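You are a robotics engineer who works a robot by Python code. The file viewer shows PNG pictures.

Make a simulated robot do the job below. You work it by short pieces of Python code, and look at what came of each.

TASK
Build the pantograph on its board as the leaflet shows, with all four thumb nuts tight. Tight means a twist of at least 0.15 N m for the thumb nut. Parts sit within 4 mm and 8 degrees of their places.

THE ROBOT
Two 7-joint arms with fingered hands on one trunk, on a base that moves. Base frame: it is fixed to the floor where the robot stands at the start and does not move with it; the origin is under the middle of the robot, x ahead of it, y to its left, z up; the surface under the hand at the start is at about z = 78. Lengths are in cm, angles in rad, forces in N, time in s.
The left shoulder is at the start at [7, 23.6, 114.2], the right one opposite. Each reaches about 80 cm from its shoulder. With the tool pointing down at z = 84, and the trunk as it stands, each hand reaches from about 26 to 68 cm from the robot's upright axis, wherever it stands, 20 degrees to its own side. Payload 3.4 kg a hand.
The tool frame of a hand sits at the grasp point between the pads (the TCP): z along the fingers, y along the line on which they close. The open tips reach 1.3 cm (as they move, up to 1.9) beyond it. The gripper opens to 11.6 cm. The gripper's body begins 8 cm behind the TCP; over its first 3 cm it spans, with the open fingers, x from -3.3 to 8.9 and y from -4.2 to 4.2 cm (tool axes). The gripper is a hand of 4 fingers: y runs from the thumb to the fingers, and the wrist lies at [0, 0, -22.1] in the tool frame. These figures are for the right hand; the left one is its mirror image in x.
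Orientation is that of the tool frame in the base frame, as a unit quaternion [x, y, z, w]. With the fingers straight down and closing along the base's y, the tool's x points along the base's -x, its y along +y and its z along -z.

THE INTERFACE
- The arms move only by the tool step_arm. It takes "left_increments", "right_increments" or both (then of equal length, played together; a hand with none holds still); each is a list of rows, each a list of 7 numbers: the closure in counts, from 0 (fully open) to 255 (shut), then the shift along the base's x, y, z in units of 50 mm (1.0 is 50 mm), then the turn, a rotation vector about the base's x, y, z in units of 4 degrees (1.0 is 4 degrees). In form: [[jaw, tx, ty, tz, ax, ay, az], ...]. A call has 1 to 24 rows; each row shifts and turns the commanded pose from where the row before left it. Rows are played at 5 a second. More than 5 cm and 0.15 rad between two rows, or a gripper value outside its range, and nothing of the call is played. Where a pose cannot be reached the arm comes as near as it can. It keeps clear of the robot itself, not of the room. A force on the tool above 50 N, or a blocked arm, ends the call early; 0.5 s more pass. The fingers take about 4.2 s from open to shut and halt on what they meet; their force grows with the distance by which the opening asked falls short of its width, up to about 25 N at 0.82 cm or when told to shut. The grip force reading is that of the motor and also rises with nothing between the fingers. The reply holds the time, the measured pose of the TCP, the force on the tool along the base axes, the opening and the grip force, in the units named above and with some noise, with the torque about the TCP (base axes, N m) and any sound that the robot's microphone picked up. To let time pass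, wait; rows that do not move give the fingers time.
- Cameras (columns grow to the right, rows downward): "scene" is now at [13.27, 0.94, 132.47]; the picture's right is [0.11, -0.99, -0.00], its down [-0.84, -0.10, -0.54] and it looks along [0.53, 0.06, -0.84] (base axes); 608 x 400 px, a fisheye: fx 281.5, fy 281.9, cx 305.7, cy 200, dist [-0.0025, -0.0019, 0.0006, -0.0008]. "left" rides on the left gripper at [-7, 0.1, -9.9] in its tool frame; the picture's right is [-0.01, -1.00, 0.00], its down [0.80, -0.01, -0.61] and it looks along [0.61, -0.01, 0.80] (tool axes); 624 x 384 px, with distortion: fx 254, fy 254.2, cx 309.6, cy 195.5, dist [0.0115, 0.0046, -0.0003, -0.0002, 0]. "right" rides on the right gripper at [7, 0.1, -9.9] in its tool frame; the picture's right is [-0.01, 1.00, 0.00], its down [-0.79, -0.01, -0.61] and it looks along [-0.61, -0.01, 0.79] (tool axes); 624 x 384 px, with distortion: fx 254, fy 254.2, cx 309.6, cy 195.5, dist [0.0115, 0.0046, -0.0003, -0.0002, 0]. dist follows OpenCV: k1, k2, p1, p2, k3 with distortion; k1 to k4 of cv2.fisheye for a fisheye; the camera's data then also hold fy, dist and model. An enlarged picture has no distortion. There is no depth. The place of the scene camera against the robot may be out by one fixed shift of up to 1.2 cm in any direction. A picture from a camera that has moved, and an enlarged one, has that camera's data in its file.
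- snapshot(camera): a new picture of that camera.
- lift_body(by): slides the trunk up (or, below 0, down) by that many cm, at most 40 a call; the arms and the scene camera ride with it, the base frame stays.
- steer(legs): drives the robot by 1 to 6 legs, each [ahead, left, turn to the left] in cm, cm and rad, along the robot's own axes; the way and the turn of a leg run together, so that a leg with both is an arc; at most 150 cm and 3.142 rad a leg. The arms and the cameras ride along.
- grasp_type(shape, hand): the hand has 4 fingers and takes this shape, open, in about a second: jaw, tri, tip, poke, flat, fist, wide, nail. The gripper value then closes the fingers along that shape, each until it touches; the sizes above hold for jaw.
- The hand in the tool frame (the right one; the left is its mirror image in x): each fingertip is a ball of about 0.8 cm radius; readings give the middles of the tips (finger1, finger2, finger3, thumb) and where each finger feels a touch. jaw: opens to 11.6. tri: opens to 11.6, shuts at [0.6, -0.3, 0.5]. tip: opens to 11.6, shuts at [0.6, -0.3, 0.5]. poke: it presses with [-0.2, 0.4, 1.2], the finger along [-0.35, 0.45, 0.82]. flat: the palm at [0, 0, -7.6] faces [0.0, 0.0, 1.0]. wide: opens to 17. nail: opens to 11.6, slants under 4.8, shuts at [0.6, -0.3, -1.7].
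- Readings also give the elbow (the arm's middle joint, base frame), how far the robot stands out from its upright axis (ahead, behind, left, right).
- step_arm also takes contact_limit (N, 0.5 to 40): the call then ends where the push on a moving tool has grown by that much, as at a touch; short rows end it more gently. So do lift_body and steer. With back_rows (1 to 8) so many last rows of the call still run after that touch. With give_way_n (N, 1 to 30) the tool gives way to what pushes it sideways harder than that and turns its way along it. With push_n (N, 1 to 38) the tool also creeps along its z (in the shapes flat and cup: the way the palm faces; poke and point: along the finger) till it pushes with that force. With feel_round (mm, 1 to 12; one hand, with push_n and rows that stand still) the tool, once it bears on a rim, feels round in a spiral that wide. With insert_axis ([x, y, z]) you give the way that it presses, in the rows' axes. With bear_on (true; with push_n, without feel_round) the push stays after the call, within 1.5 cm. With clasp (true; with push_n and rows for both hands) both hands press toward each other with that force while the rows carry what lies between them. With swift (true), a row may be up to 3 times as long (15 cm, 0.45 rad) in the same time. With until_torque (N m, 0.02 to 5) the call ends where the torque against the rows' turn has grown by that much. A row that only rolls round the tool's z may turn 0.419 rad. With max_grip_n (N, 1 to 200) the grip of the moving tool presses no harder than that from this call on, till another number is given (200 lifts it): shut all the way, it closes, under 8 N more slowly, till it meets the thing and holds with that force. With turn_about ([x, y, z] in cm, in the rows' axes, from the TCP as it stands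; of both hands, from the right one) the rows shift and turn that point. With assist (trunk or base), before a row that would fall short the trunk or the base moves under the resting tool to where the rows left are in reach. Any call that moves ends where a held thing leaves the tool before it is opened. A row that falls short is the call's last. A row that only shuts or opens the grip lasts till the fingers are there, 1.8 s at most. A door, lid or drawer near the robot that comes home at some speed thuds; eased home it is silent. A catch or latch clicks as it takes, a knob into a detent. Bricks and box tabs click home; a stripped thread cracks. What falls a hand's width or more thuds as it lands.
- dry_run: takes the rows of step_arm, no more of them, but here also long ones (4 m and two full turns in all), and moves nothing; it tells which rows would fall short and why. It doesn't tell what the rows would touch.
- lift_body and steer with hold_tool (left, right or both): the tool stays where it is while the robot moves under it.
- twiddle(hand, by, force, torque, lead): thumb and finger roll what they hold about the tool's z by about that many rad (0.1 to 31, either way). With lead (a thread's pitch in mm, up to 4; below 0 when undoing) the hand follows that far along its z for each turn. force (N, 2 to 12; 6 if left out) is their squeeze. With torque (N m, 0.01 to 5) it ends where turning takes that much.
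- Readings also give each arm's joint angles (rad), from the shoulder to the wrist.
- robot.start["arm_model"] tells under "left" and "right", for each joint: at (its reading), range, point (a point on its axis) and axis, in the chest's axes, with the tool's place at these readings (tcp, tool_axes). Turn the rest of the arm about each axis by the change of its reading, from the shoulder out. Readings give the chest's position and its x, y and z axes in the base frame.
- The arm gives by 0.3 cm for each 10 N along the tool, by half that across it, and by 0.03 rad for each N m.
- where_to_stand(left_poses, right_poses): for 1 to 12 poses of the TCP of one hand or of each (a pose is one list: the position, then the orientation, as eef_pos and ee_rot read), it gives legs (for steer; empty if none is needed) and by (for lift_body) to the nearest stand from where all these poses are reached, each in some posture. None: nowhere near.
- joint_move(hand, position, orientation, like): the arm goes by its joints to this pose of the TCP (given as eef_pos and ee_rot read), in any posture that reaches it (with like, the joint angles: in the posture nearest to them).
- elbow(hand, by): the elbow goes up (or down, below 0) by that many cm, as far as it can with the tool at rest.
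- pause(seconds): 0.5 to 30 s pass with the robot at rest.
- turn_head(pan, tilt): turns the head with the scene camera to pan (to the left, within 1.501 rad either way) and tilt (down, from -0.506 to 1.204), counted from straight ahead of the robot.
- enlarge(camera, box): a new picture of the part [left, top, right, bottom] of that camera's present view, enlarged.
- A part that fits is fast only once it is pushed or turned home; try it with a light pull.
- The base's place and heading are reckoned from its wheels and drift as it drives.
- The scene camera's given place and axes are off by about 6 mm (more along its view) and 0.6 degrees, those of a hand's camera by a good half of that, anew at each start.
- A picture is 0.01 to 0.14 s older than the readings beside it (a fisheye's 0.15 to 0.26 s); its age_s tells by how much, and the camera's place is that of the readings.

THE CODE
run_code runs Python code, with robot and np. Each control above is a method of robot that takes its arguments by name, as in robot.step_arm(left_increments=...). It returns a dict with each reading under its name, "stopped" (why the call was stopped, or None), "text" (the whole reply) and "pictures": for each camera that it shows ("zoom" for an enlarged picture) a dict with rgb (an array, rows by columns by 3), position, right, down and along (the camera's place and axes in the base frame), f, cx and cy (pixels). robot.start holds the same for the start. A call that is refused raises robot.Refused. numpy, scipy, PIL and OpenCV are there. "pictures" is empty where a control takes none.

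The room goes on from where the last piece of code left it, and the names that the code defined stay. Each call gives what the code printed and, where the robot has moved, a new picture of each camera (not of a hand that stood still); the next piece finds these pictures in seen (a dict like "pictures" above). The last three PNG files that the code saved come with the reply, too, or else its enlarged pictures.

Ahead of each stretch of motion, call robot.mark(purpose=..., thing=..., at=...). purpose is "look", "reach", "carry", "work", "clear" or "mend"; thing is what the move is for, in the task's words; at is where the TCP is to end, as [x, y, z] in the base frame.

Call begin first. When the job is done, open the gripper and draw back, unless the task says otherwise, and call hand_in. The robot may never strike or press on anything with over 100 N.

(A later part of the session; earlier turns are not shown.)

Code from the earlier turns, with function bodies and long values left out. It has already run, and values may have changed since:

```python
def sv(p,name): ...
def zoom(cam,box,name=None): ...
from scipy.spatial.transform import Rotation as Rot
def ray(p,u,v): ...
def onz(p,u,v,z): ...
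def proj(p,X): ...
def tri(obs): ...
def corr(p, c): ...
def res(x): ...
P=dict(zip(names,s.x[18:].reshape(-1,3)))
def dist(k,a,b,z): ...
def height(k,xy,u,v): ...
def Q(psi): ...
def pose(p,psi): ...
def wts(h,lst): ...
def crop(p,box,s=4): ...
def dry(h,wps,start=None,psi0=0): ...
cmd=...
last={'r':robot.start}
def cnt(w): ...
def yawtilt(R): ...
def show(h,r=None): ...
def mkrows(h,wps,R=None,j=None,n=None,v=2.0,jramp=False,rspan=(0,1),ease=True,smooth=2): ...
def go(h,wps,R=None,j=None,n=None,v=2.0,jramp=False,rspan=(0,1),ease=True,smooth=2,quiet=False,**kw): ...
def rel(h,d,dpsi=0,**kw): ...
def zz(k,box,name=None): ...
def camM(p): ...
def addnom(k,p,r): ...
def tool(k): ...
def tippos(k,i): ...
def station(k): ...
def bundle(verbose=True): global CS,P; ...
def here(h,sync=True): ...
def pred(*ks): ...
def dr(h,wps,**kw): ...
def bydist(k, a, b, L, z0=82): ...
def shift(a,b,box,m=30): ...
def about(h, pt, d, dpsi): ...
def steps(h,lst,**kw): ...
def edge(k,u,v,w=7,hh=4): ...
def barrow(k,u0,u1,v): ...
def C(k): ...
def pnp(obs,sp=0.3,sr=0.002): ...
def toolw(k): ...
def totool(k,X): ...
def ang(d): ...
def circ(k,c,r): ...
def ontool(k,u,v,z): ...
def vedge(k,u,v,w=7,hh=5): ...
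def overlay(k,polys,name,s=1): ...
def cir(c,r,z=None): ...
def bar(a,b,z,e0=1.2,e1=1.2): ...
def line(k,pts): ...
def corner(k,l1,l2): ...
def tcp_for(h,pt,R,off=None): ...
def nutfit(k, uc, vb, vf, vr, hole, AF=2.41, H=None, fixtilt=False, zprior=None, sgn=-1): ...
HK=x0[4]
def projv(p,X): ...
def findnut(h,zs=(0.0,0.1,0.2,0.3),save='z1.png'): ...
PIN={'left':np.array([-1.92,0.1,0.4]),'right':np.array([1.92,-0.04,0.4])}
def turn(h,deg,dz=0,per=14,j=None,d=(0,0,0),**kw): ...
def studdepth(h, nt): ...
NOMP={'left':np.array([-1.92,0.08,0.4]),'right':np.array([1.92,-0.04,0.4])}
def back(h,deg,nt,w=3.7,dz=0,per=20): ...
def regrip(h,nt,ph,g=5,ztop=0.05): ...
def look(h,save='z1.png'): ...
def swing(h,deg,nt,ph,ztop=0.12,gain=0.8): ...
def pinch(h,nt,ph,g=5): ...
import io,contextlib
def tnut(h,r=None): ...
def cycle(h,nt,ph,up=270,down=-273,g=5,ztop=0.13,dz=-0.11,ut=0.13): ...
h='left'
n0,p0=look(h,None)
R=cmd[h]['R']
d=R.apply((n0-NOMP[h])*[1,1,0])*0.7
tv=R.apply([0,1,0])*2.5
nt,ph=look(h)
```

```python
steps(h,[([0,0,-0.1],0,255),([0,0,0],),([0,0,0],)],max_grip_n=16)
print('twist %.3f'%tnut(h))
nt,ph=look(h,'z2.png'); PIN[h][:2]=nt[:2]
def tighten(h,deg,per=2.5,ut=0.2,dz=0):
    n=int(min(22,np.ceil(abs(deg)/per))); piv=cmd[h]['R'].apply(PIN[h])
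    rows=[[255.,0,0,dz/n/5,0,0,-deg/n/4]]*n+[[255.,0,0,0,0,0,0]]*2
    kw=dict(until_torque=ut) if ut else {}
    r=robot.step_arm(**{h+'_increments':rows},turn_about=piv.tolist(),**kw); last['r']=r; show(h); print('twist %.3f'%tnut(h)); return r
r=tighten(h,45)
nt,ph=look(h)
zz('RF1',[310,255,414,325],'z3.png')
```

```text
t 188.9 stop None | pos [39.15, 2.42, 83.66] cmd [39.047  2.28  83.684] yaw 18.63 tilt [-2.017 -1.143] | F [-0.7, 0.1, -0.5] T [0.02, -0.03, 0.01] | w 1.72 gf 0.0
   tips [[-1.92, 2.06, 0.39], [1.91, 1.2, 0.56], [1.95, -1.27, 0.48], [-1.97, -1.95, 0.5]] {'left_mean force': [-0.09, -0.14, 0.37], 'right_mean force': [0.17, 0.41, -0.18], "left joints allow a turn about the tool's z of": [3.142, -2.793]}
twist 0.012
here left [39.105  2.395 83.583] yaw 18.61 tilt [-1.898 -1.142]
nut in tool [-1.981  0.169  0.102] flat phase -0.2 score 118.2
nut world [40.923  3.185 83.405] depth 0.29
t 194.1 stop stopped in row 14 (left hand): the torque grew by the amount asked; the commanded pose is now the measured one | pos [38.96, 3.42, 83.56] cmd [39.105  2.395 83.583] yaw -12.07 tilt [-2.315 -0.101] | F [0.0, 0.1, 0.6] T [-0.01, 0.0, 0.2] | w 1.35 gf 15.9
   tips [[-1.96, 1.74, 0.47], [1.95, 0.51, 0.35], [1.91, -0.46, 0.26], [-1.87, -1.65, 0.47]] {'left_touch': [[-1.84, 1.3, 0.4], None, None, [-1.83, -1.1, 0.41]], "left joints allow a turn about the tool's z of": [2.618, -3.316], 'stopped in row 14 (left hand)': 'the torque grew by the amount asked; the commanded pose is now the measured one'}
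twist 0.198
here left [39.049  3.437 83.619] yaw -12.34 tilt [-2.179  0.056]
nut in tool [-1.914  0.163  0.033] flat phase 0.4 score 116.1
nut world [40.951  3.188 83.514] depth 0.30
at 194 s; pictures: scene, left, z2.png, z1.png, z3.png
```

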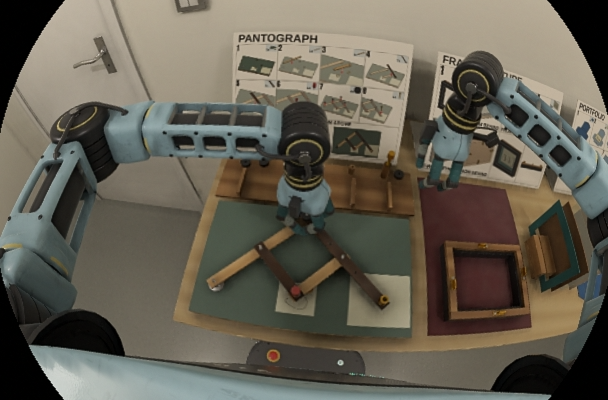

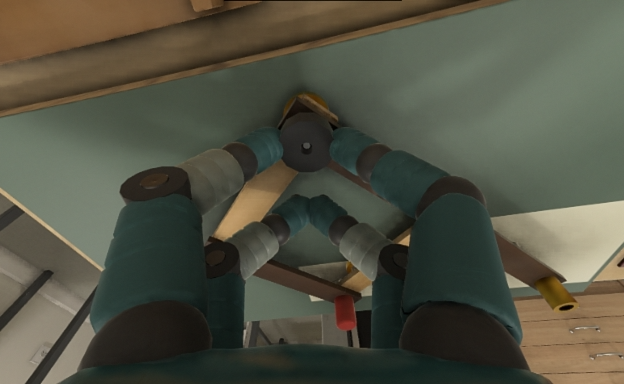

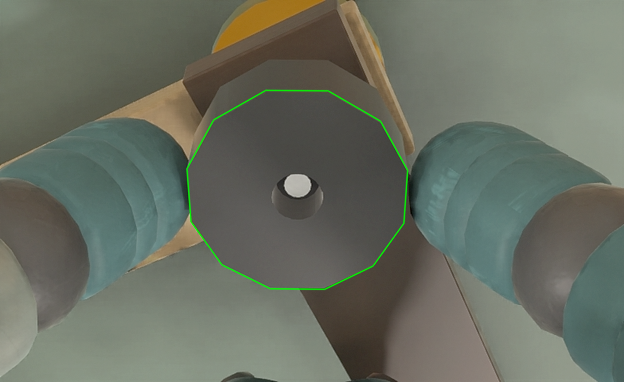

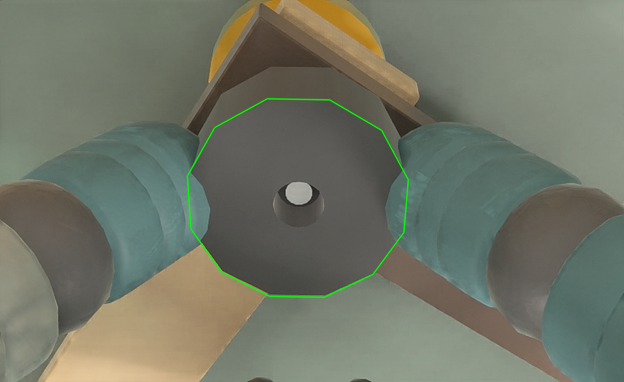

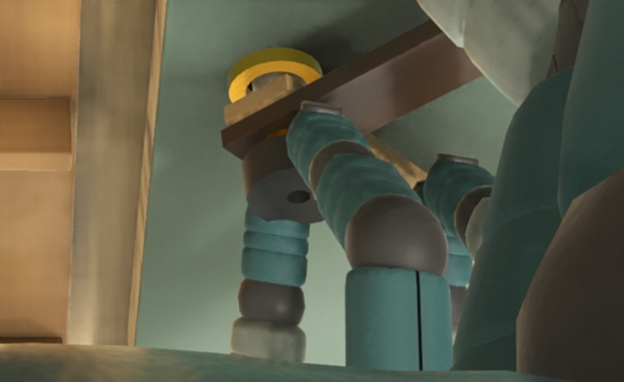

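```python
PIN[h][:2]=nt[:2]
r=tighten(h,8,per=1.5,ut=0.09)
nt,ph=look(h)
```

```text
t 197.1 stop None | pos [39.06, 3.53, 83.55] cmd [39.049  3.437 83.619] yaw -20.06 tilt [-2.37   0.419] | F [0.7, -0.5, 0.3] T [0.0, 0.01, 0.21] | w 1.38 gf 16.2
   tips [[-1.96, 1.74, 0.47], [1.95, 0.51, 0.35], [1.91, -0.46, 0.26], [-1.87, -1.65, 0.47]] {'left_mean force': [0.86, -0.49, 0.22], 'left_touch': [[-1.88, 1.29, 0.3], None, None, [-1.74, -1.11, 0.45]], 'right_mean force': [0.0, -0.07, -0.24], "left joints allow a turn about the tool's z of": [2.443, -3.491]}
twist 0.215
here left [38.866  3.681 83.661] yaw -20.28 tilt [-2.246  0.345]
nut in tool [-1.934  0.159  0.047] flat phase -3.0 score 116.0
nut world [40.732  3.16  83.537] depth 0.29
at 197 s; pictures: scene, left, z1.png
```

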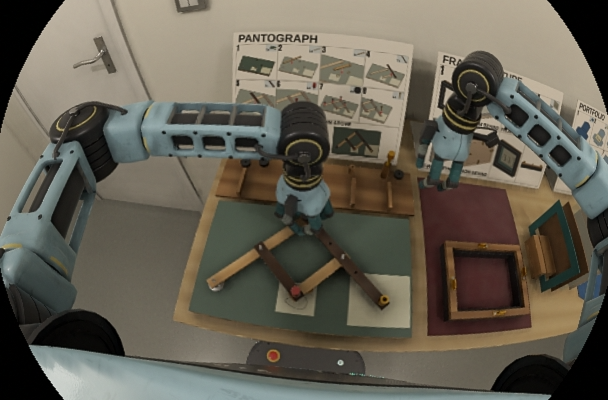

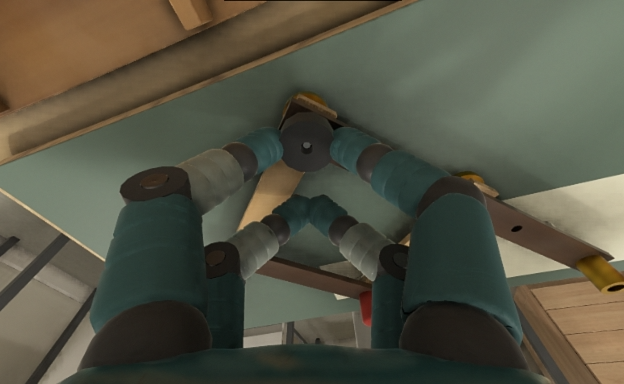

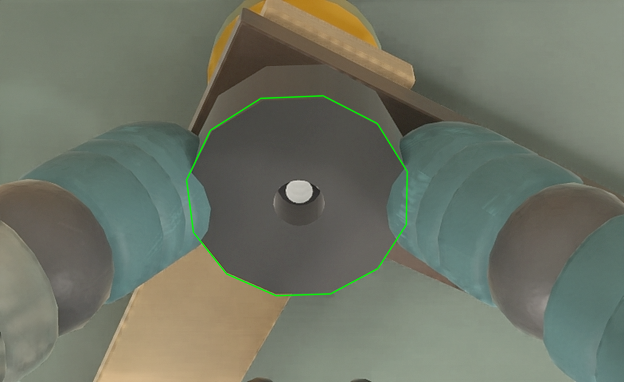

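```python
steps(h,[([0,0,0],0,255)],max_grip_n=24)
r=tighten(h,18,per=2,ut=0.1)
nt,ph=look(h)
```

```text
t 197.9 stop None | pos [39.06, 3.52, 83.54] cmd [38.866  3.681 83.661] yaw -20.06 tilt [-2.37   0.419] | F [0.3, -0.7, 0.7] T [0.05, -0.01, 0.22] | w 1.38 gf 24.3
   tips [[-1.96, 1.74, 0.47], [1.87, 0.36, 0.31], [1.91, -0.46, 0.26], [-1.92, -1.48, 0.29]] {'left_mean force': [0.4, -0.54, -0.01], 'left_touch': [[-1.91, 1.34, 0.36], None, None, [-1.88, -1.15, 0.23]], 'right_mean force': [-0.08, -0.28, 0.02], "left joints allow a turn about the tool's z of": [2.443, -3.491]}
t 201.3 stop stopped in row 10 (left hand): the torque grew by the amount asked; the commanded pose is now the measured one | pos [39.28, 4.2, 83.61] cmd [38.866  3.681 83.661] yaw -37.35 tilt [-1.989  0.914] | F [0.0, -0.8, -0.9] T [0.03, -0.01, 0.28] | w 1.38 gf 23.6
   tips [[-1.96, 1.74, 0.47], [1.87, 0.36, 0.31], [1.91, -0.46, 0.26], [-1.92, -1.48, 0.29]] {'left_touch': [[-1.89, 1.29, 0.38], None, None, [-1.81, -1.13, 0.32]], "left joints allow a turn about the tool's z of": [2.094, -3.84], 'stopped in row 10 (left hand)': 'the torque grew by the amount asked; the commanded pose is now the measured one'}
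twist 0.293
here left [39.154  4.288 83.629] yaw -37.44 tilt [-1.914  0.891]
nut in tool [-1.942  0.167  0.013] flat phase -4.7 score 123.5
nut world [40.797  3.241 83.545] depth 0.30
at 201 s; pictures: scene, left, z1.png
```

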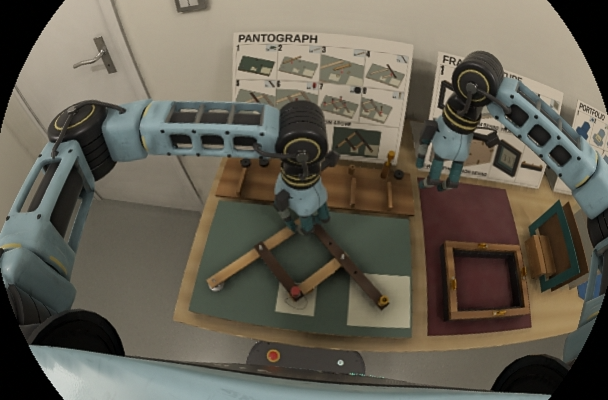

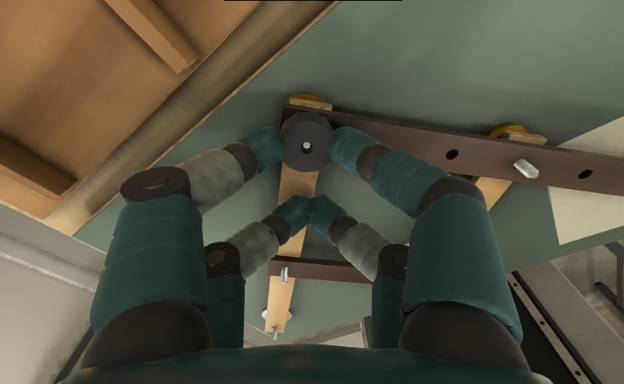

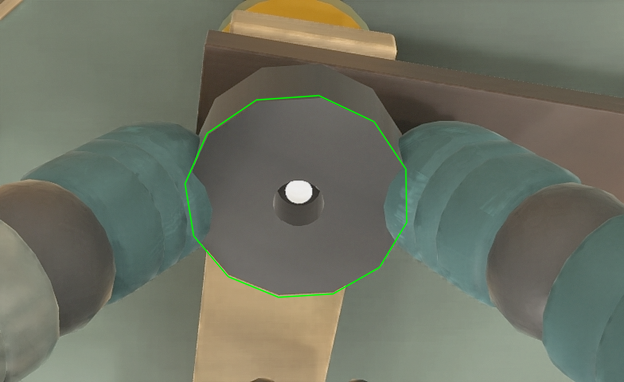

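```python
def Qt(h,psi,t=1.5): return Q(psi)*Rot.from_euler('y',t if h=='left' else -t,degrees=True)
h='left'
robot.mark(purpose='clear',thing='thumb nut',at=(cmd[h]['p']+[0,0,4]).tolist())
steps(h,[([0,0,0],0,cnt(3.4))])
p0,_=here(h)
RN=Qt(h,74); T=tcp_for(h,[*P['N2'][:2],80.1],RN,off=[-1.9,0.1,0.1]); print(T)
robot.mark(purpose='reach',thing='thumb nut',at=T.tolist())
wp=[p0+[0,0,4.5],[49,10,88],T+[0,0,6],T+[0,0,2.2]]
print(dr(h,wp,R=RN,rspan=(0.12,0.92),n=22))
go(h,wp,R=RN,rspan=(0.12,0.92),n=22)
here(h,False)
zz('LA1',[240,75,380,165],'z1.png'); pred('LA1')
zz('RH1',[310,255,414,325],'z3.png'); zz('SG',[240,200,360,310],'z2.png')
```

```text
t 202.5 stop None | pos [39.28, 4.23, 83.56] cmd [39.154  4.288 83.629] yaw -37.93 tilt [-1.983  0.924] | F [-1.2, -0.6, -0.7] T [-0.02, -0.02, -0.01] | w 3.44 gf 0.0
   tips [[-1.89, 2.5, 0.44], [1.92, 2.42, 0.5], [1.9, -2.4, 0.45], [-1.83, -2.48, 0.45]] {'left_mean force': [0.37, -0.11, 0.2], 'right_mean force': [-0.04, 0.23, -0.02], "left joints allow a turn about the tool's z of": [2.094, -3.84]}
here left [39.281  4.209 83.653] yaw -38.02 tilt [-1.887  0.983]
[55.551 13.203 80.25 ]
every row is in reach
left fingertips at the last pose, as now bent (base frame): [[53.7, 15.6, 81.9], [52.7, 11.9, 81.9], [57.3, 10.6, 82.0], [58.4, 14.1, 81.8]]
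t 207.4 stop None | pos [55.64, 13.08, 82.36] cmd [55.551 13.203 82.45 ] yaw 73.90 tilt [-0.319 -1.673] | F [-0.2, -0.5, 0.2] T [0.01, -0.02, -0.02] | w 3.45 gf 0.0
   tips [[-1.89, 2.5, 0.44], [1.88, 2.51, 0.51], [1.87, -2.49, 0.35], [-1.83, -2.48, 0.45]] {"left joints allow a turn about the tool's z of": [3.491, -2.443]}
here left [55.493 13.225 82.433] yaw 73.80 tilt [-0.292 -1.606]
LA1 {'N2': [308.0, 220.0]}
at 207 s; pictures: scene, left, z1.png, z3.png, z2.png
```

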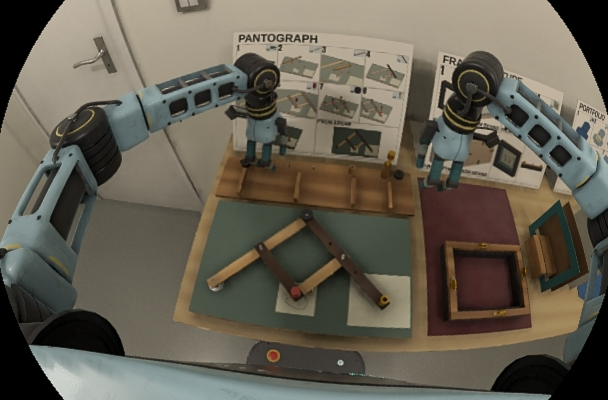

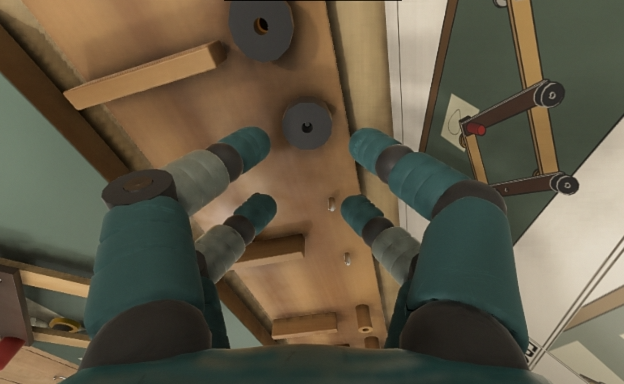

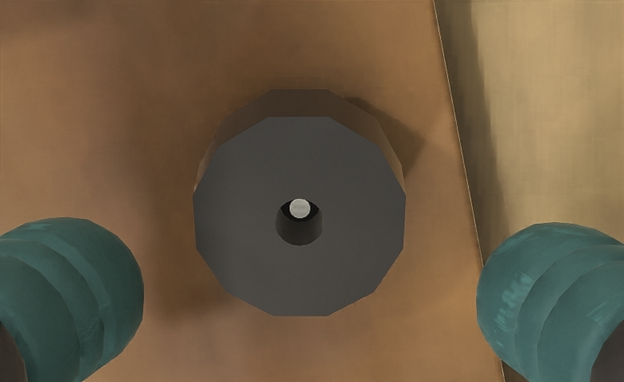

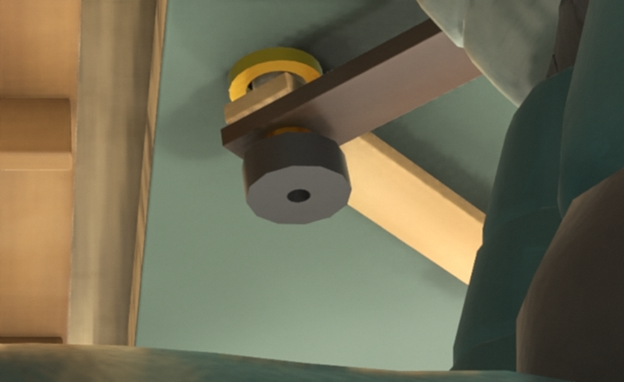

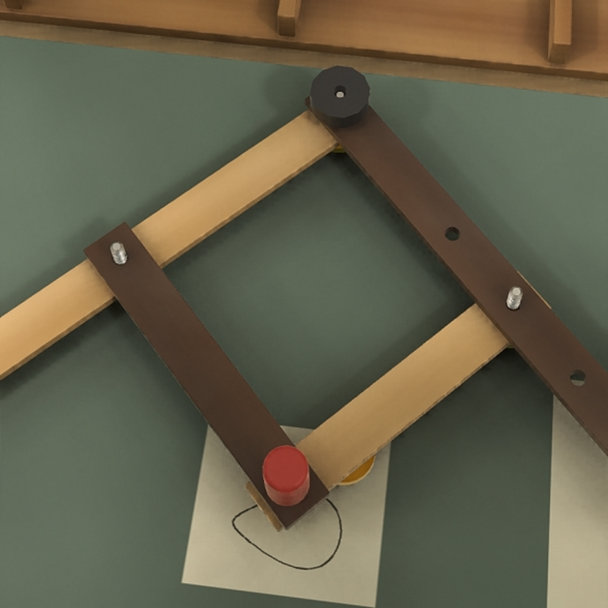

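```python
z=bydist('LA1',(194,218),(405.5,218),2.41); nn=onz(C('LA1'),299,222,z); print(nn,totool('LA1',nn))
here(h)
T=tcp_for(h,nn,cmd[h]['R'],off=[-1.9,0.08,0.12])
go(h,[T+[0,0,1.3],T],n=6,contact_limit=3)
nt,ph=look(h)
```

```text
[55.895 15.139 80.301] [-2.009  0.155  2.075]
here left [55.493 13.225 82.433] yaw 73.80 tilt [-0.292 -1.606]
t 209.0 stop None | pos [55.52, 13.23, 80.42] cmd [55.442 13.296 80.475] yaw 73.90 tilt [-0.319 -1.673] | F [0.0, 0.1, -0.4] T [-0.01, 0.0, 0.0] | w 3.45 gf 0.0
   tips [[-1.89, 2.5, 0.44], [1.88, 2.51, 0.51], [1.87, -2.49, 0.35], [-1.83, -2.48, 0.45]] {"left joints allow a turn about the tool's z of": [3.491, -2.443]}
here left [55.452 13.309 80.42 ] yaw 73.72 tilt [-0.301 -1.661]
nut in tool [-1.936 -0.012  0.237] flat phase -0.7 score 140.9
nut world [56.006 15.156 80.126] depth 0.46
at 209 s; pictures: scene, left, z1.png
```

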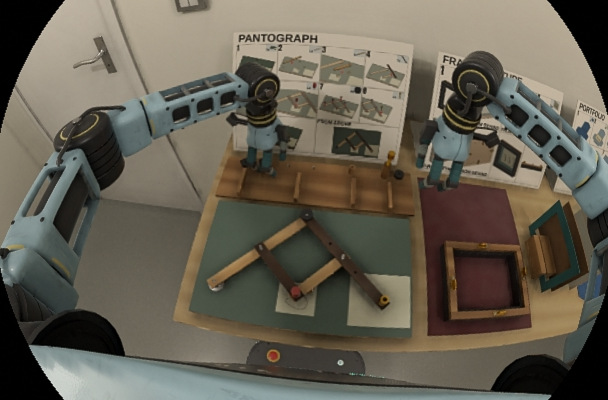

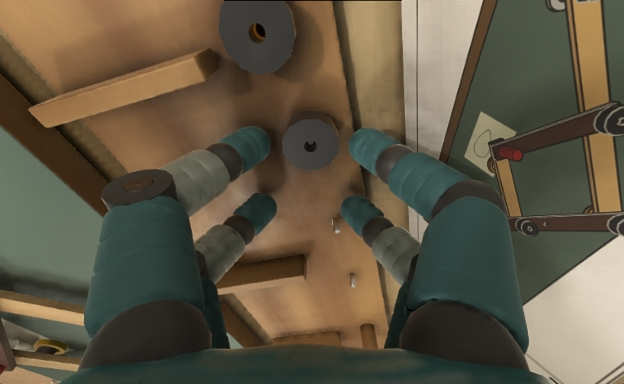

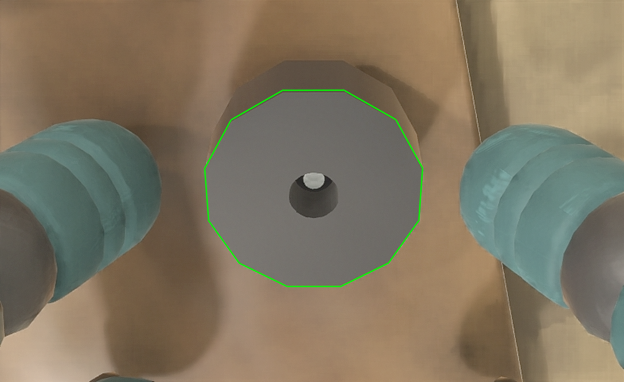

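```python
r=steps(h,[([0,0,-0.1],0,255),([0,0,0],),([0,0,0],),([0,0,0],),([0,0,0],),([0,0,0],)],max_grip_n=6)
for i in range(3):
    if r['left_grasp_force']>4: break
    r=steps(h,[([0,0,0],),([0,0,0],)])
assert r['left_grasp_force']>4
zz('LB1',[240,100,380,190],'z1.png')
pnp([('SG','q3',182,583)],sp=0.03); P['sA1']=onz(C('SG'),117,247,83.05); print(P['sA1'])
RN=Qt(h,150); T=tcp_for(h,P['sA1']+[0,0,3.7],RN,off=[-1.93,0.05,1.5]); print(T)
robot.mark(purpose='carry',thing='thumb nut',at=(T-[0,0,4.4]).tolist())
p0,_=here(h)
rel(h,[0,0,1.8],n=4,contact_limit=4)
assert last['r']['stopped'] is None
wp=[p0+[0,0,8],[42,11,T[2]+0.5],T]
print(dr(h,wp,R=RN,rspan=(0.1,1),n=16))
go(h,wp,R=RN,rspan=(0.1,1),n=16)
here(h,False)
zz('LC1',[230,80,390,185],'z2.png'); zz('SH',[235,215,285,265],'z3.png'); pred('LC1','SH','L_now')
```

```text
t 210.7 stop None | pos [55.5, 13.22, 80.24] cmd [55.452 13.309 80.32 ] yaw 73.90 tilt [-0.319 -1.673] | F [-0.1, 0.2, 0.3] T [0.03, 0.02, 0.01] | w 1.22 gf 6.3
   tips [[-1.87, 1.99, 0.49], [1.91, 0.57, 0.52], [1.92, -0.79, 0.51], [-1.85, -1.83, 0.46]] {'left_mean force': [0.3, -0.32, 0.17], 'left_touch': [None, None, None, [-1.9, -1.09, 0.49]], 'right_mean force': [-0.3, 0.14, 0.06], "left joints allow a turn about the tool's z of": [3.491, -2.443]}
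pnp SG world shift [-0.    -0.002 -0.   ] rot deg [-0.033  0.007 -0.004] res [0.1 0. ]
[33.072 10.979 83.05 ]
[34.734 10.077 88.3  ]
here left [55.469 13.214 80.368] yaw 73.70 tilt [-0.364 -1.63 ]
t 211.9 stop None | pos [55.43, 13.25, 82.16] cmd [55.469 13.214 82.168] yaw 73.90 tilt [-0.319 -1.673] | F [-0.3, -0.3, -0.3] T [-0.03, 0.0, -0.01] | w 1.19 gf 5.8
   tips [[-1.94, 1.84, 0.53], [1.92, 0.56, 0.41], [1.93, -0.68, 0.47], [-1.79, -1.67, 0.54]] {'left_touch': [[-1.77, 1.23, 0.47], None, None, [-1.86, -1.08, 0.43]], "left joints allow a turn about the tool's z of": [3.491, -2.443]}
every row is in reach
left fingertips at the last pose, as now bent (base frame): [[32.2, 9.4, 87.7], [36.2, 8.7, 87.9], [36.8, 9.7, 87.9], [34.0, 12.4, 87.7]]
t 215.7 stop None | pos [34.73, 10.07, 88.25] cmd [34.734 10.077 88.3  ] yaw 150.46 tilt [ 1.213 -0.794] | F [1.1, -0.1, -0.1] T [-0.01, 0.02, -0.01] | w 1.19 gf 6.3
   tips [[-1.94, 1.84, 0.53], [1.92, 0.56, 0.41], [1.93, -0.68, 0.47], [-1.79, -1.67, 0.54]] {'left_touch': [[-1.9, 1.21, 0.47], None, None, [-1.95, -1.03, 0.57]], "left joints allow a turn about the tool's z of": [5.411, -0.524]}
here left [34.621 10.304 88.361] yaw 150.41 tilt [ 1.139 -0.791]
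LC1 {'sA1': [303.0, 106.0], 'sA1r': [305.0, 110.0]}
SH {'sA1': [316.0, 350.0], 'sA1r': [316.0, 347.0]}
L_now {'A0': [527.0, 184.0], 'A1t': [398.0, 241.0], 'A2t': [293.0, 275.0], 'B0': [262.0, 296.0], 'B1t': [192.0, 328.0], 'C0': [528.0, 216.0], 'C1': [442.0, 241.0], 'C2': [405.0, 252.0], 'C3': [371.0, 263.0], 'Cs': [311.0, 297.0], 'D0': [241.0, 279.0], 'D1': [173.0, 302.0], 'N1': [483.0, 244.0], 'N2': [440.0, 260.0], 'N3': [401.0, 268.0], 'N4': [217.0, 324.0], 'TL': [517.0, 141.0], 'pen': [221.0, 374.0], 'r1': [276.0, 211.0], 'red': [279.0, 326.0], 'r2': [149.0, 184.0], 'r3': [135.0, 82.0], 'Cc': [544.0, 218.0], 'p1': [498.0, 240.0], 'Q1': [114.0, 171.0], 'q1': [132.0, 103.0], 'q2': [207.0, 50.0], 'q4': [35.0, 7.0], 'sA2': [272.0, 232.0], 'sB1': [131.0, 203.0], 'hB0': [117.0, 41.0], 'sA1': [308.0, 109.0], 'sA1r': [308.0, 110.0], 'hD1': [114.0, 42.0], 'cC': [290.0, 218.0], 'hC1': [187.0, 205.0], 'sB1L': [131.0, 204.0]}
at 216 s; pictures: scene, left, z1.png, z2.png, z3.png
```

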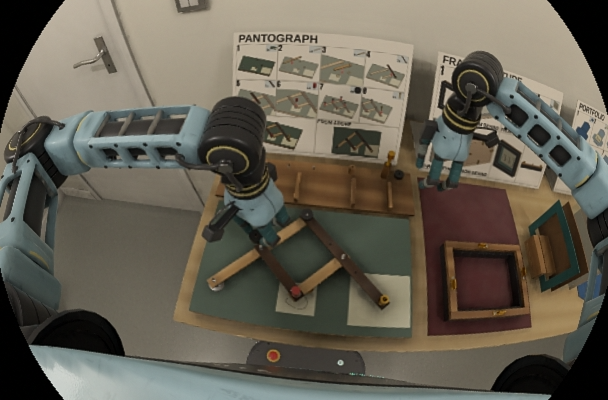

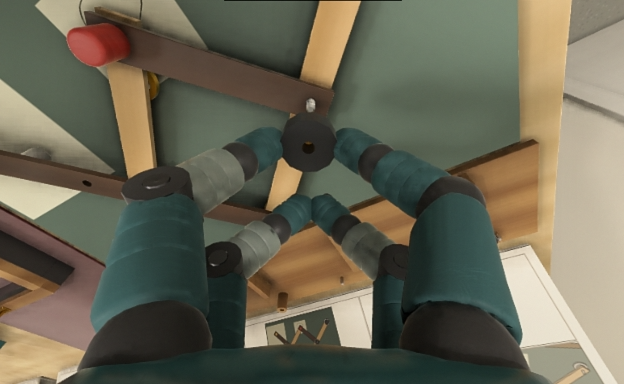

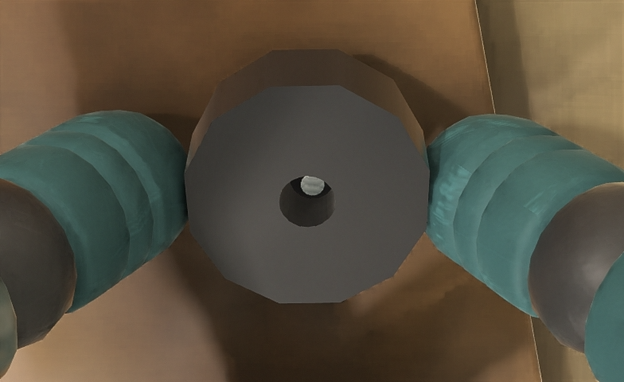

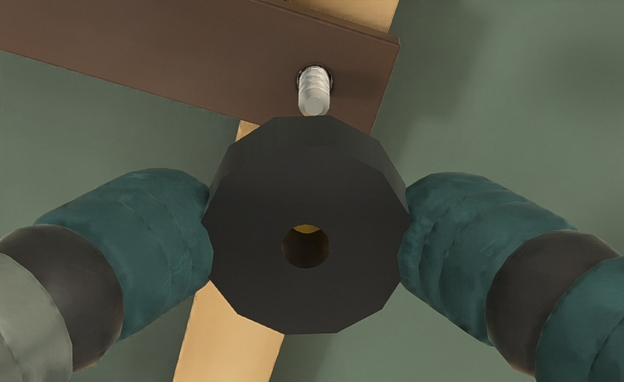

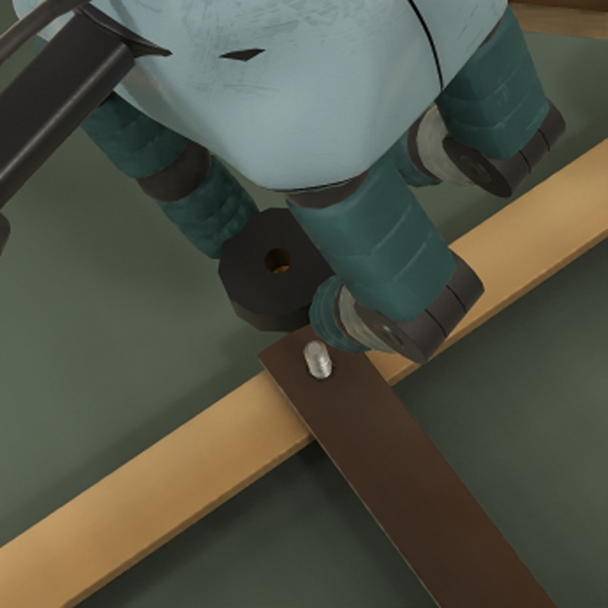

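```python
x,nb=nutfit('LC1',302,116,145,334,(305,246),H=HK,zprior=0.1)
print('D z',bydist('LC1',(399,44),(370,134),1.5))
s1=onz(C('LC1'),313,105,83.1); print(s1,totool('LC1',s1))
P['cD']=onz(C('LC1'),399,44,81.9)
zz('LC2',[50,10,250,180],'z1.png'); pred('LC2')
```

```text
LC1 [115.5 146.3 333.8] top [-1.941  0.079  0.05 ] tilt -1.0 H 0.900 res [ 0.4 -0.1 -0.4  0.   0.1  0.  -0.6] bottom [-1.966  0.079  1.45 ]
D z 82.95663427093741
[33.121 11.139 83.1  ] [-1.842  0.004  5.218]
LC2 {'r3': [278.0, 162.0], 'Q1': [230.0, 361.0], 'q1': [269.0, 209.0], 'q2': [437.0, 88.0], 'q4': [65.0, 3.0], 'hB0': [238.0, 71.0], 'hD1': [231.0, 73.0]}
at 216 s; pictures: z1.png
```

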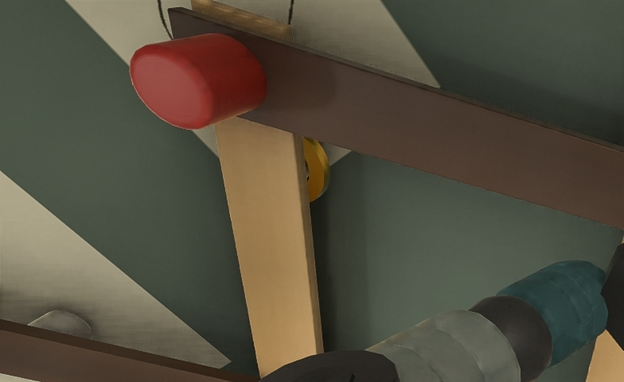

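```python
pnp([('LC2','q2',441,87),('LC2','Q1',232,361)],sp=0.15)
s1=onz(C('LC1'),313,105,83.07); P['cD']=onz(C('LC1'),399,44,81.87); P['redtop']=onz(C('LC2'),170,87,83.85); print(s1)
p,R=toolw('LC1'); cmd[h]['p'],cmd[h]['R']=p,R
T=s1+[0,0,0.35]-R.apply(nb)
go(h,[T+[0,0,1.5],T],n=6)
here(h,False)
zz('LD1',[200,70,420,205],'z1.png'); zz('LD2',[0,10,250,200],'z2.png'); zz('SI',[235,215,285,265],'z3.png'); pred('LD1','LD2')
```

```text
pnp LC world shift [-0.028 -0.12  -0.037] rot deg [-0.004  0.008 -0.016] res [-0.2  0.2  0.  -0.3]
[33.088 11.018 83.07 ]
t 217.2 stop None | pos [34.97, 10.08, 84.79] cmd [34.807 10.136 84.916] yaw 150.34 tilt [ 1.241 -0.684] | F [-0.1, -0.1, 0.3] T [0.0, 0.03, 0.0] | w 1.19 gf 6.5
   tips [[-1.94, 1.84, 0.53], [1.92, 0.56, 0.41], [1.93, -0.68, 0.47], [-1.79, -1.67, 0.54]] {'left_touch': [[-1.85, 1.18, 0.55], None, None, [-1.93, -1.12, 0.48]], "left joints allow a turn about the tool's z of": [5.585, -0.524]}
here left [34.941 10.02  84.766] yaw 150.35 tilt [ 1.155 -0.669]
LD1 {'sA1': [307.0, 164.0], 'sA1r': [309.0, 168.0], 'cD': [393.0, 103.0]}
LD2 {'r3': [214.0, 167.0], 'Q1': [184.0, 370.0], 'q1': [211.0, 217.0], 'q2': [386.0, 87.0], 'hB0': [154.0, 69.0], 'hD1': [142.0, 71.0], 'redtop': [48.0, 90.0]}
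at 217 s; pictures: scene, left, z1.png, z2.png, z3.png
```

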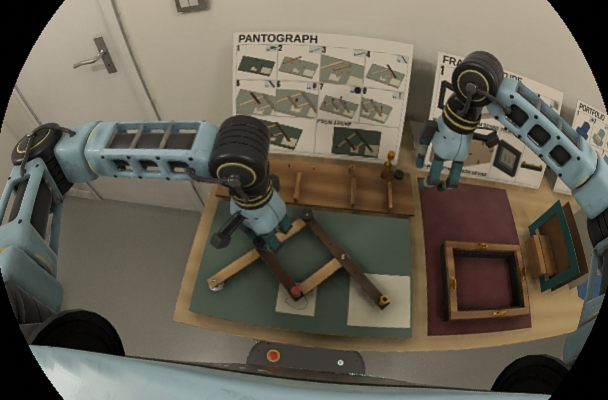

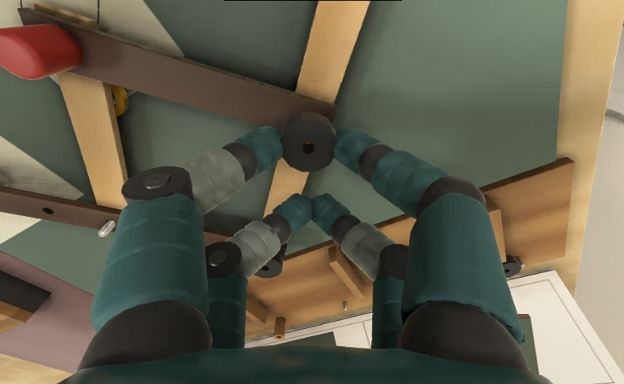

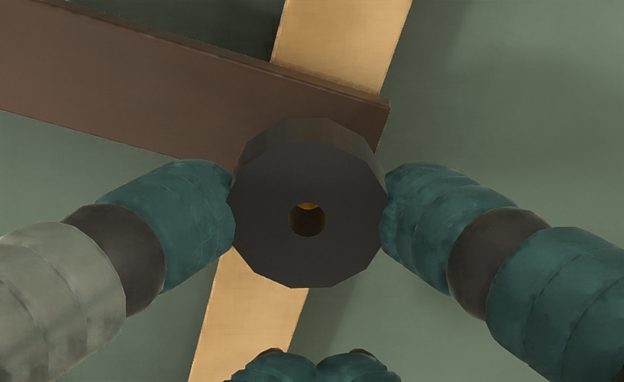

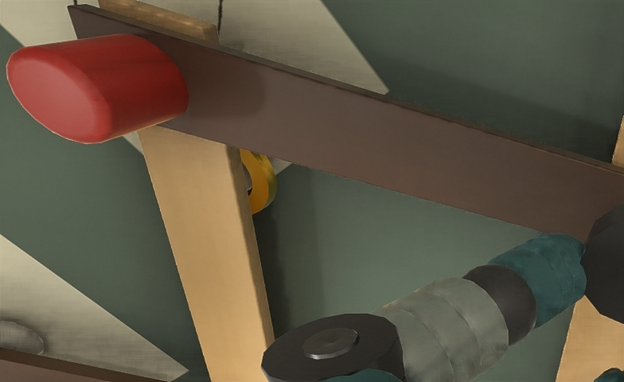

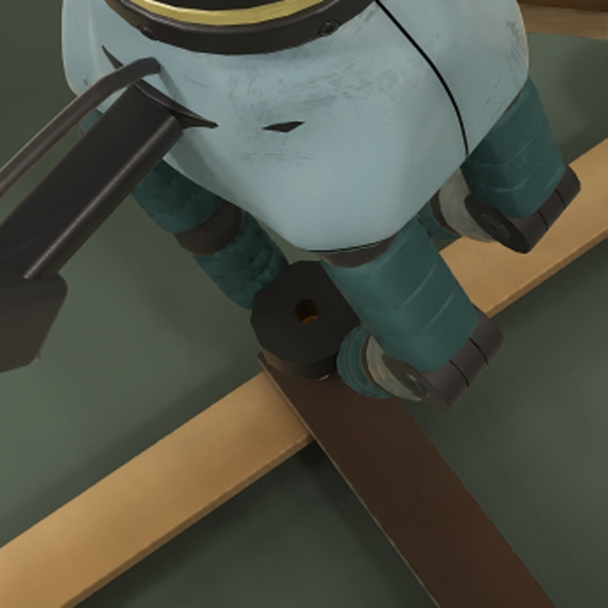

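```python
pnp([('LD1','cD',389,109),('LD2','q2',388,93),('LD2','Q1',187,370)],sp=0.2)
p,R=toolw('LD1'); b=p+R.apply(nb); tp=p+R.apply(x[:3]); e=s1-b; print(b,e)
es=onz(C('SH'),315,349,83.07)-onz(C('SI'),306,311,tp[2]); print('scene',es)
e=0.65*e+0.35*es; assert np.linalg.norm(e[:2])<0.25
cmd[h]['p'],cmd[h]['R']=p,R
steps(h,[([e[0]*0.85,e[1]*0.85,-0.05],)]+[([0,0,-0.12],)]*7+[([0,0,-0.08],)]*7+[([0,0,0],)],contact_limit=1.5)
nt,ph=look(h)
```

```text
pnp LD world shift [-0.109  0.11   0.123] rot deg [-0.005  0.005  0.021] res [-0.1  0.2  0.  -0.6  0.2  0.5]
[33.115 11.017 83.394] [-0.027  0.001 -0.324]
scene [-0.173  0.    -1.724]
t 220.3 stop stopped in row 13 (left hand): the force on the tool changed by as much as was asked; the commanded pose now lies on the row's line, as far along as the tool got | pos [34.94, 10.02, 83.84] cmd [34.767 10.132 83.439] yaw 150.46 tilt [ 1.323 -0.823] | F [-0.5, 0.2, -0.2] T [-0.04, -0.01, -0.03] | w 1.19 gf 6.3
   tips [[-1.94, 1.84, 0.53], [1.92, 0.56, 0.41], [1.93, -0.68, 0.47], [-1.79, -1.67, 0.54]] {'left_touch': [[-1.78, 1.26, 0.51], None, None, [-1.89, -1.14, 0.42]], "left joints allow a turn about the tool's z of": [5.585, -0.524], 'stopped in row 13 (left hand)': "the force on the tool changed by as much as was asked; the commanded pose now lies on the row's line, as far along as the tool got"}
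here left [34.828 10.126 83.865] yaw 150.21 tilt [ 1.243 -0.663]
nut in tool [-1.959  0.066  0.016] flat phase -2.7 score 107.8
nut world [33.096 11.042 83.801] depth 0.56
at 220 s; pictures: scene, left, z1.png
```

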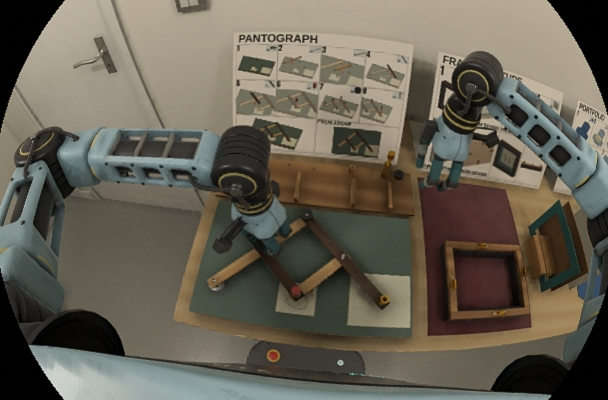

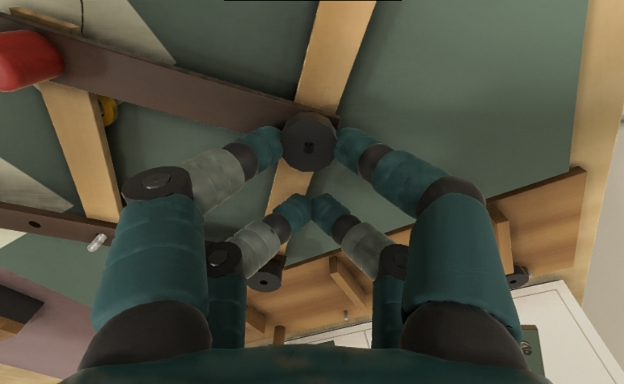

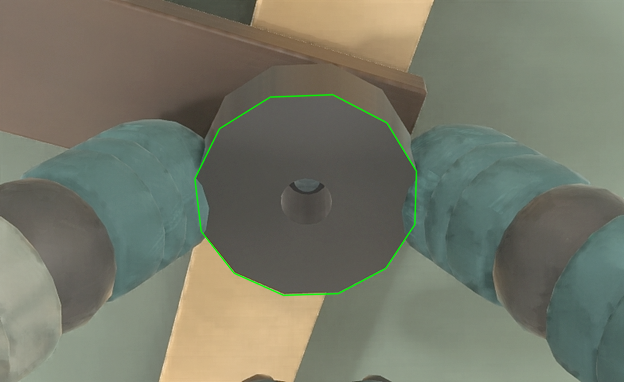

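```python
robot.mark(purpose='work',thing='thumb nut',at=cmd[h]['p'].tolist())
PIN[h][:2]=nt[:2]
r=turn(h,-275,dz=-0.11,per=14,until_torque=0.13,swift=True)
nt,ph=look(h)
def pinch(h,nt,ph,g=5):
    R=cmd[h]['R']; e=(nt-NOMP[h])*[1,1,0]
    pre=[(R.apply(e)*[0.6,0.6,0],)] if abs(e[0])>0.18 or abs(e[1])>0.28 else []
    r=steps(h,pre+[([0,0,0],0,255),([0,0,0],)],max_grip_n=g)
    for i in range(4):
        if r[h+'_grasp_force']>0.7*g: break
        r=steps(h,[([0,0,0],),([0,0,0],)])
def swing(h,deg,nt,ph,ztop=0.12,gain=0.8):
    R=cmd[h]['R']; d=R.apply((nt-NOMP[h])*[1,1,0])*gain; d[2]=np.clip(ztop-nt[2],-0.2,0.2)*0.8
    PIN[h]=NOMP[h].copy()
    return turn(h,deg-ph,per=20,d=d,swift=True)
if not r['stopped']:
    nt,ph,r=cycle(h,nt,ph,g=6,ztop=0.13,dz=-0.09,down=-274)
zz('SJ',[200,200,360,320],'z3.png')
```

```text
t 225.1 stop None | pos [34.24, 12.62, 83.65] cmd [34.828 10.126 83.865] yaw -124.31 tilt [0.591 1.09 ] | F [0.8, -0.5, 0.3] T [-0.03, 0.0, 0.03] | w 1.24 gf 5.5
   tips [[-1.91, 1.81, 0.43], [1.92, 0.56, 0.41], [1.93, -0.68, 0.47], [-1.85, -1.69, 0.34]] {'left_touch': [[-1.85, 1.25, 0.42], None, None, [-1.85, -1.08, 0.49]], "left joints allow a turn about the tool's z of": [0.698, -5.236]}
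here left [34.152 12.669 83.648] yaw -124.46 tilt [0.434 1.049]
nut in tool [-1.976  0.096 -0.068] flat phase -5.5 score 115.4
nut world [33.114 10.984 83.677] depth 0.50
open [-1.958  0.156 -0.077] -6.1 back [-1.987  0.064  0.071] 0.3 pinched [-1.925  0.094 -0.026] -0.1
t 237.1 stop None | pos [34.27, 12.7, 83.77] cmd [34.78  10.258 83.726] yaw -122.36 tilt [0.462 1.3  ] | F [-0.5, -1.3, -0.2] T [0.0, 0.04, 0.03] | w 1.3 gf 6.0
   tips [[-1.9, 1.83, 0.48], [1.87, 0.64, 0.39], [1.92, -0.61, 0.32], [-1.9, -1.64, 0.36]] {'left_touch': [[-1.79, 1.25, 0.51], None, None, [-1.99, -1.04, 0.39]], "left joints allow a turn about the tool's z of": [0.698, -5.236]}
twist 0.026
here left [34.11  12.827 83.728] yaw -122.32 tilt [0.423 1.326]
nut in tool [-1.94   0.106  0.006] flat phase -4.1 score 116.3
nut world [33.162 11.131 83.676] depth 0.44
at 237 s; pictures: scene, left, z2.png, z1.png, z3.png
```

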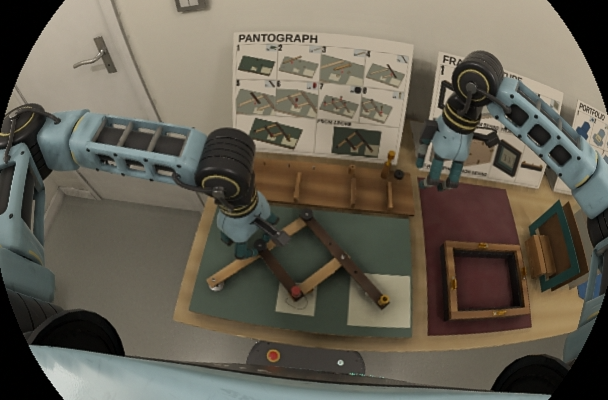

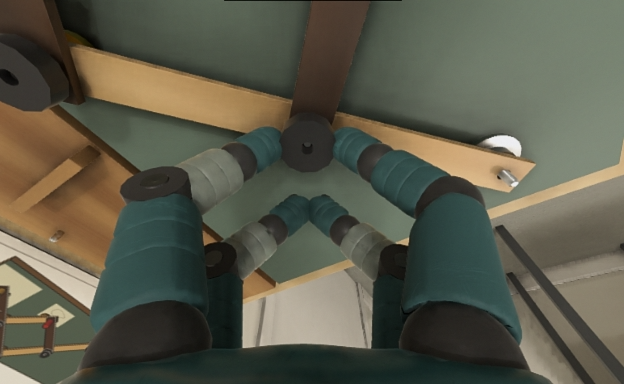

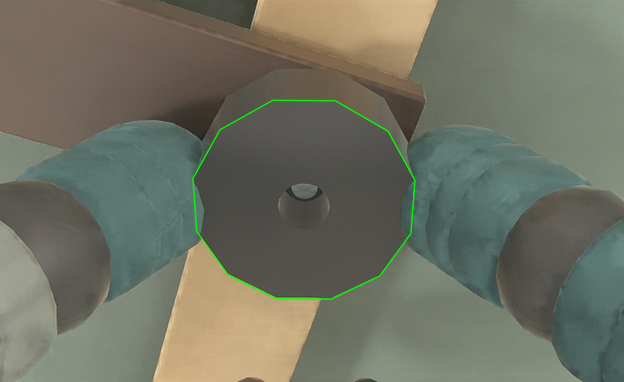

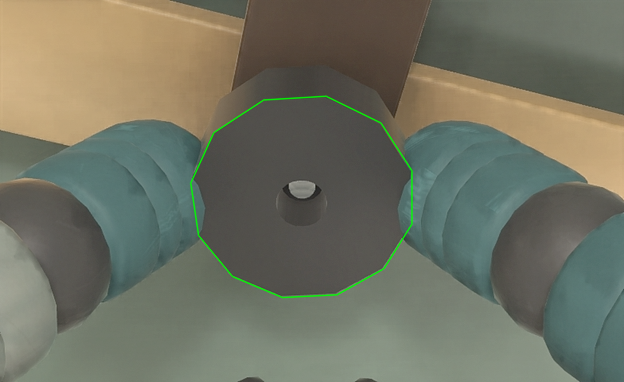

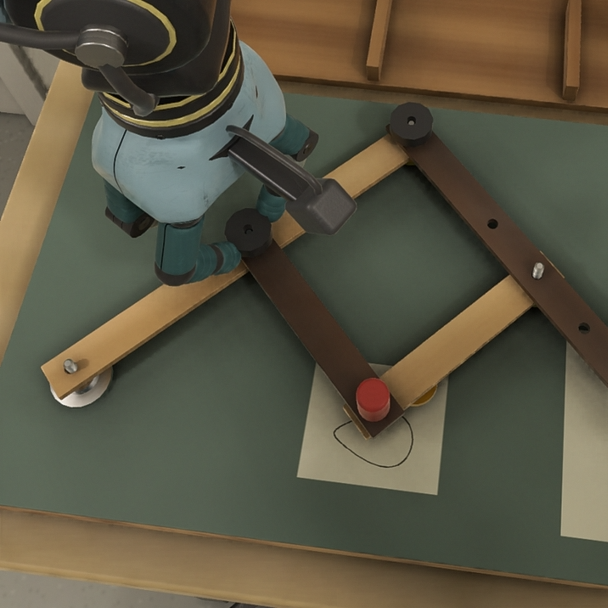

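```python
for i in range(2):
    nt,ph,r=cycle(h,nt,ph,g=8,ztop=0.17,dz=-0.06,down=-274)
    if r['stopped'] or tnut(h)>0.1: break
```

```text
open [-1.962  0.079  0.114] -4.4 back [-1.988  0.167 -0.075] 1.2 pinched [-2.016  0.133 -0.109] 0.4
t 249.1 stop None | pos [34.14, 12.7, 83.75] cmd [35.048 10.297 83.488] yaw -121.75 tilt [0.554 1.358] | F [0.8, 0.9, -0.5] T [0.04, -0.01, 0.02] | w 1.26 gf 7.7
   tips [[-1.93, 1.84, 0.4], [1.92, 0.79, 0.3], [1.9, -0.38, 0.25], [-1.94, -1.55, 0.39]] {'left_touch': [[-1.86, 1.33, 0.43], None, None, [-1.9, -1.07, 0.36]], "left joints allow a turn about the tool's z of": [0.698, -5.236]}
twist 0.014
here left [34.037 12.733 83.766] yaw -121.92 tilt [0.469 1.278]
nut in tool [-2.026  0.17  -0.116] flat phase -3.3 score 113.9
nut world [33.109 10.922 83.834] depth 0.37
open [-1.991  0.183  0.144] -2.9 back [-1.918  0.366  0.143] -1.3 pinched [-1.864  0.222  0.114] -1.1
t 261.4 stop None | pos [34.13, 12.77, 83.66] cmd [34.877 10.482 83.737] yaw -122.77 tilt [0.475 1.042] | F [0.6, -0.6, -0.6] T [0.0, -0.01, 0.04] | w 1.21 gf 8.2
   tips [[-1.84, 1.93, 0.51], [1.78, 0.57, 0.36], [1.94, -0.52, 0.36], [-1.87, -1.54, 0.37]] {'left_touch': [[-1.79, 1.45, 0.48], None, None, [-1.92, -1.04, 0.43]], "left joints allow a turn about the tool's z of": [0.698, -5.236]}
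twist 0.025
here left [33.968 12.833 83.743] yaw -123.08 tilt [0.474 1.064]
nut in tool [-1.893  0.22   0.111] flat phase -6.2 score 116.6
nut world [33.12  11.129 83.593] depth 0.31
at 261 s; pictures: scene, z2.png, z1.png
```

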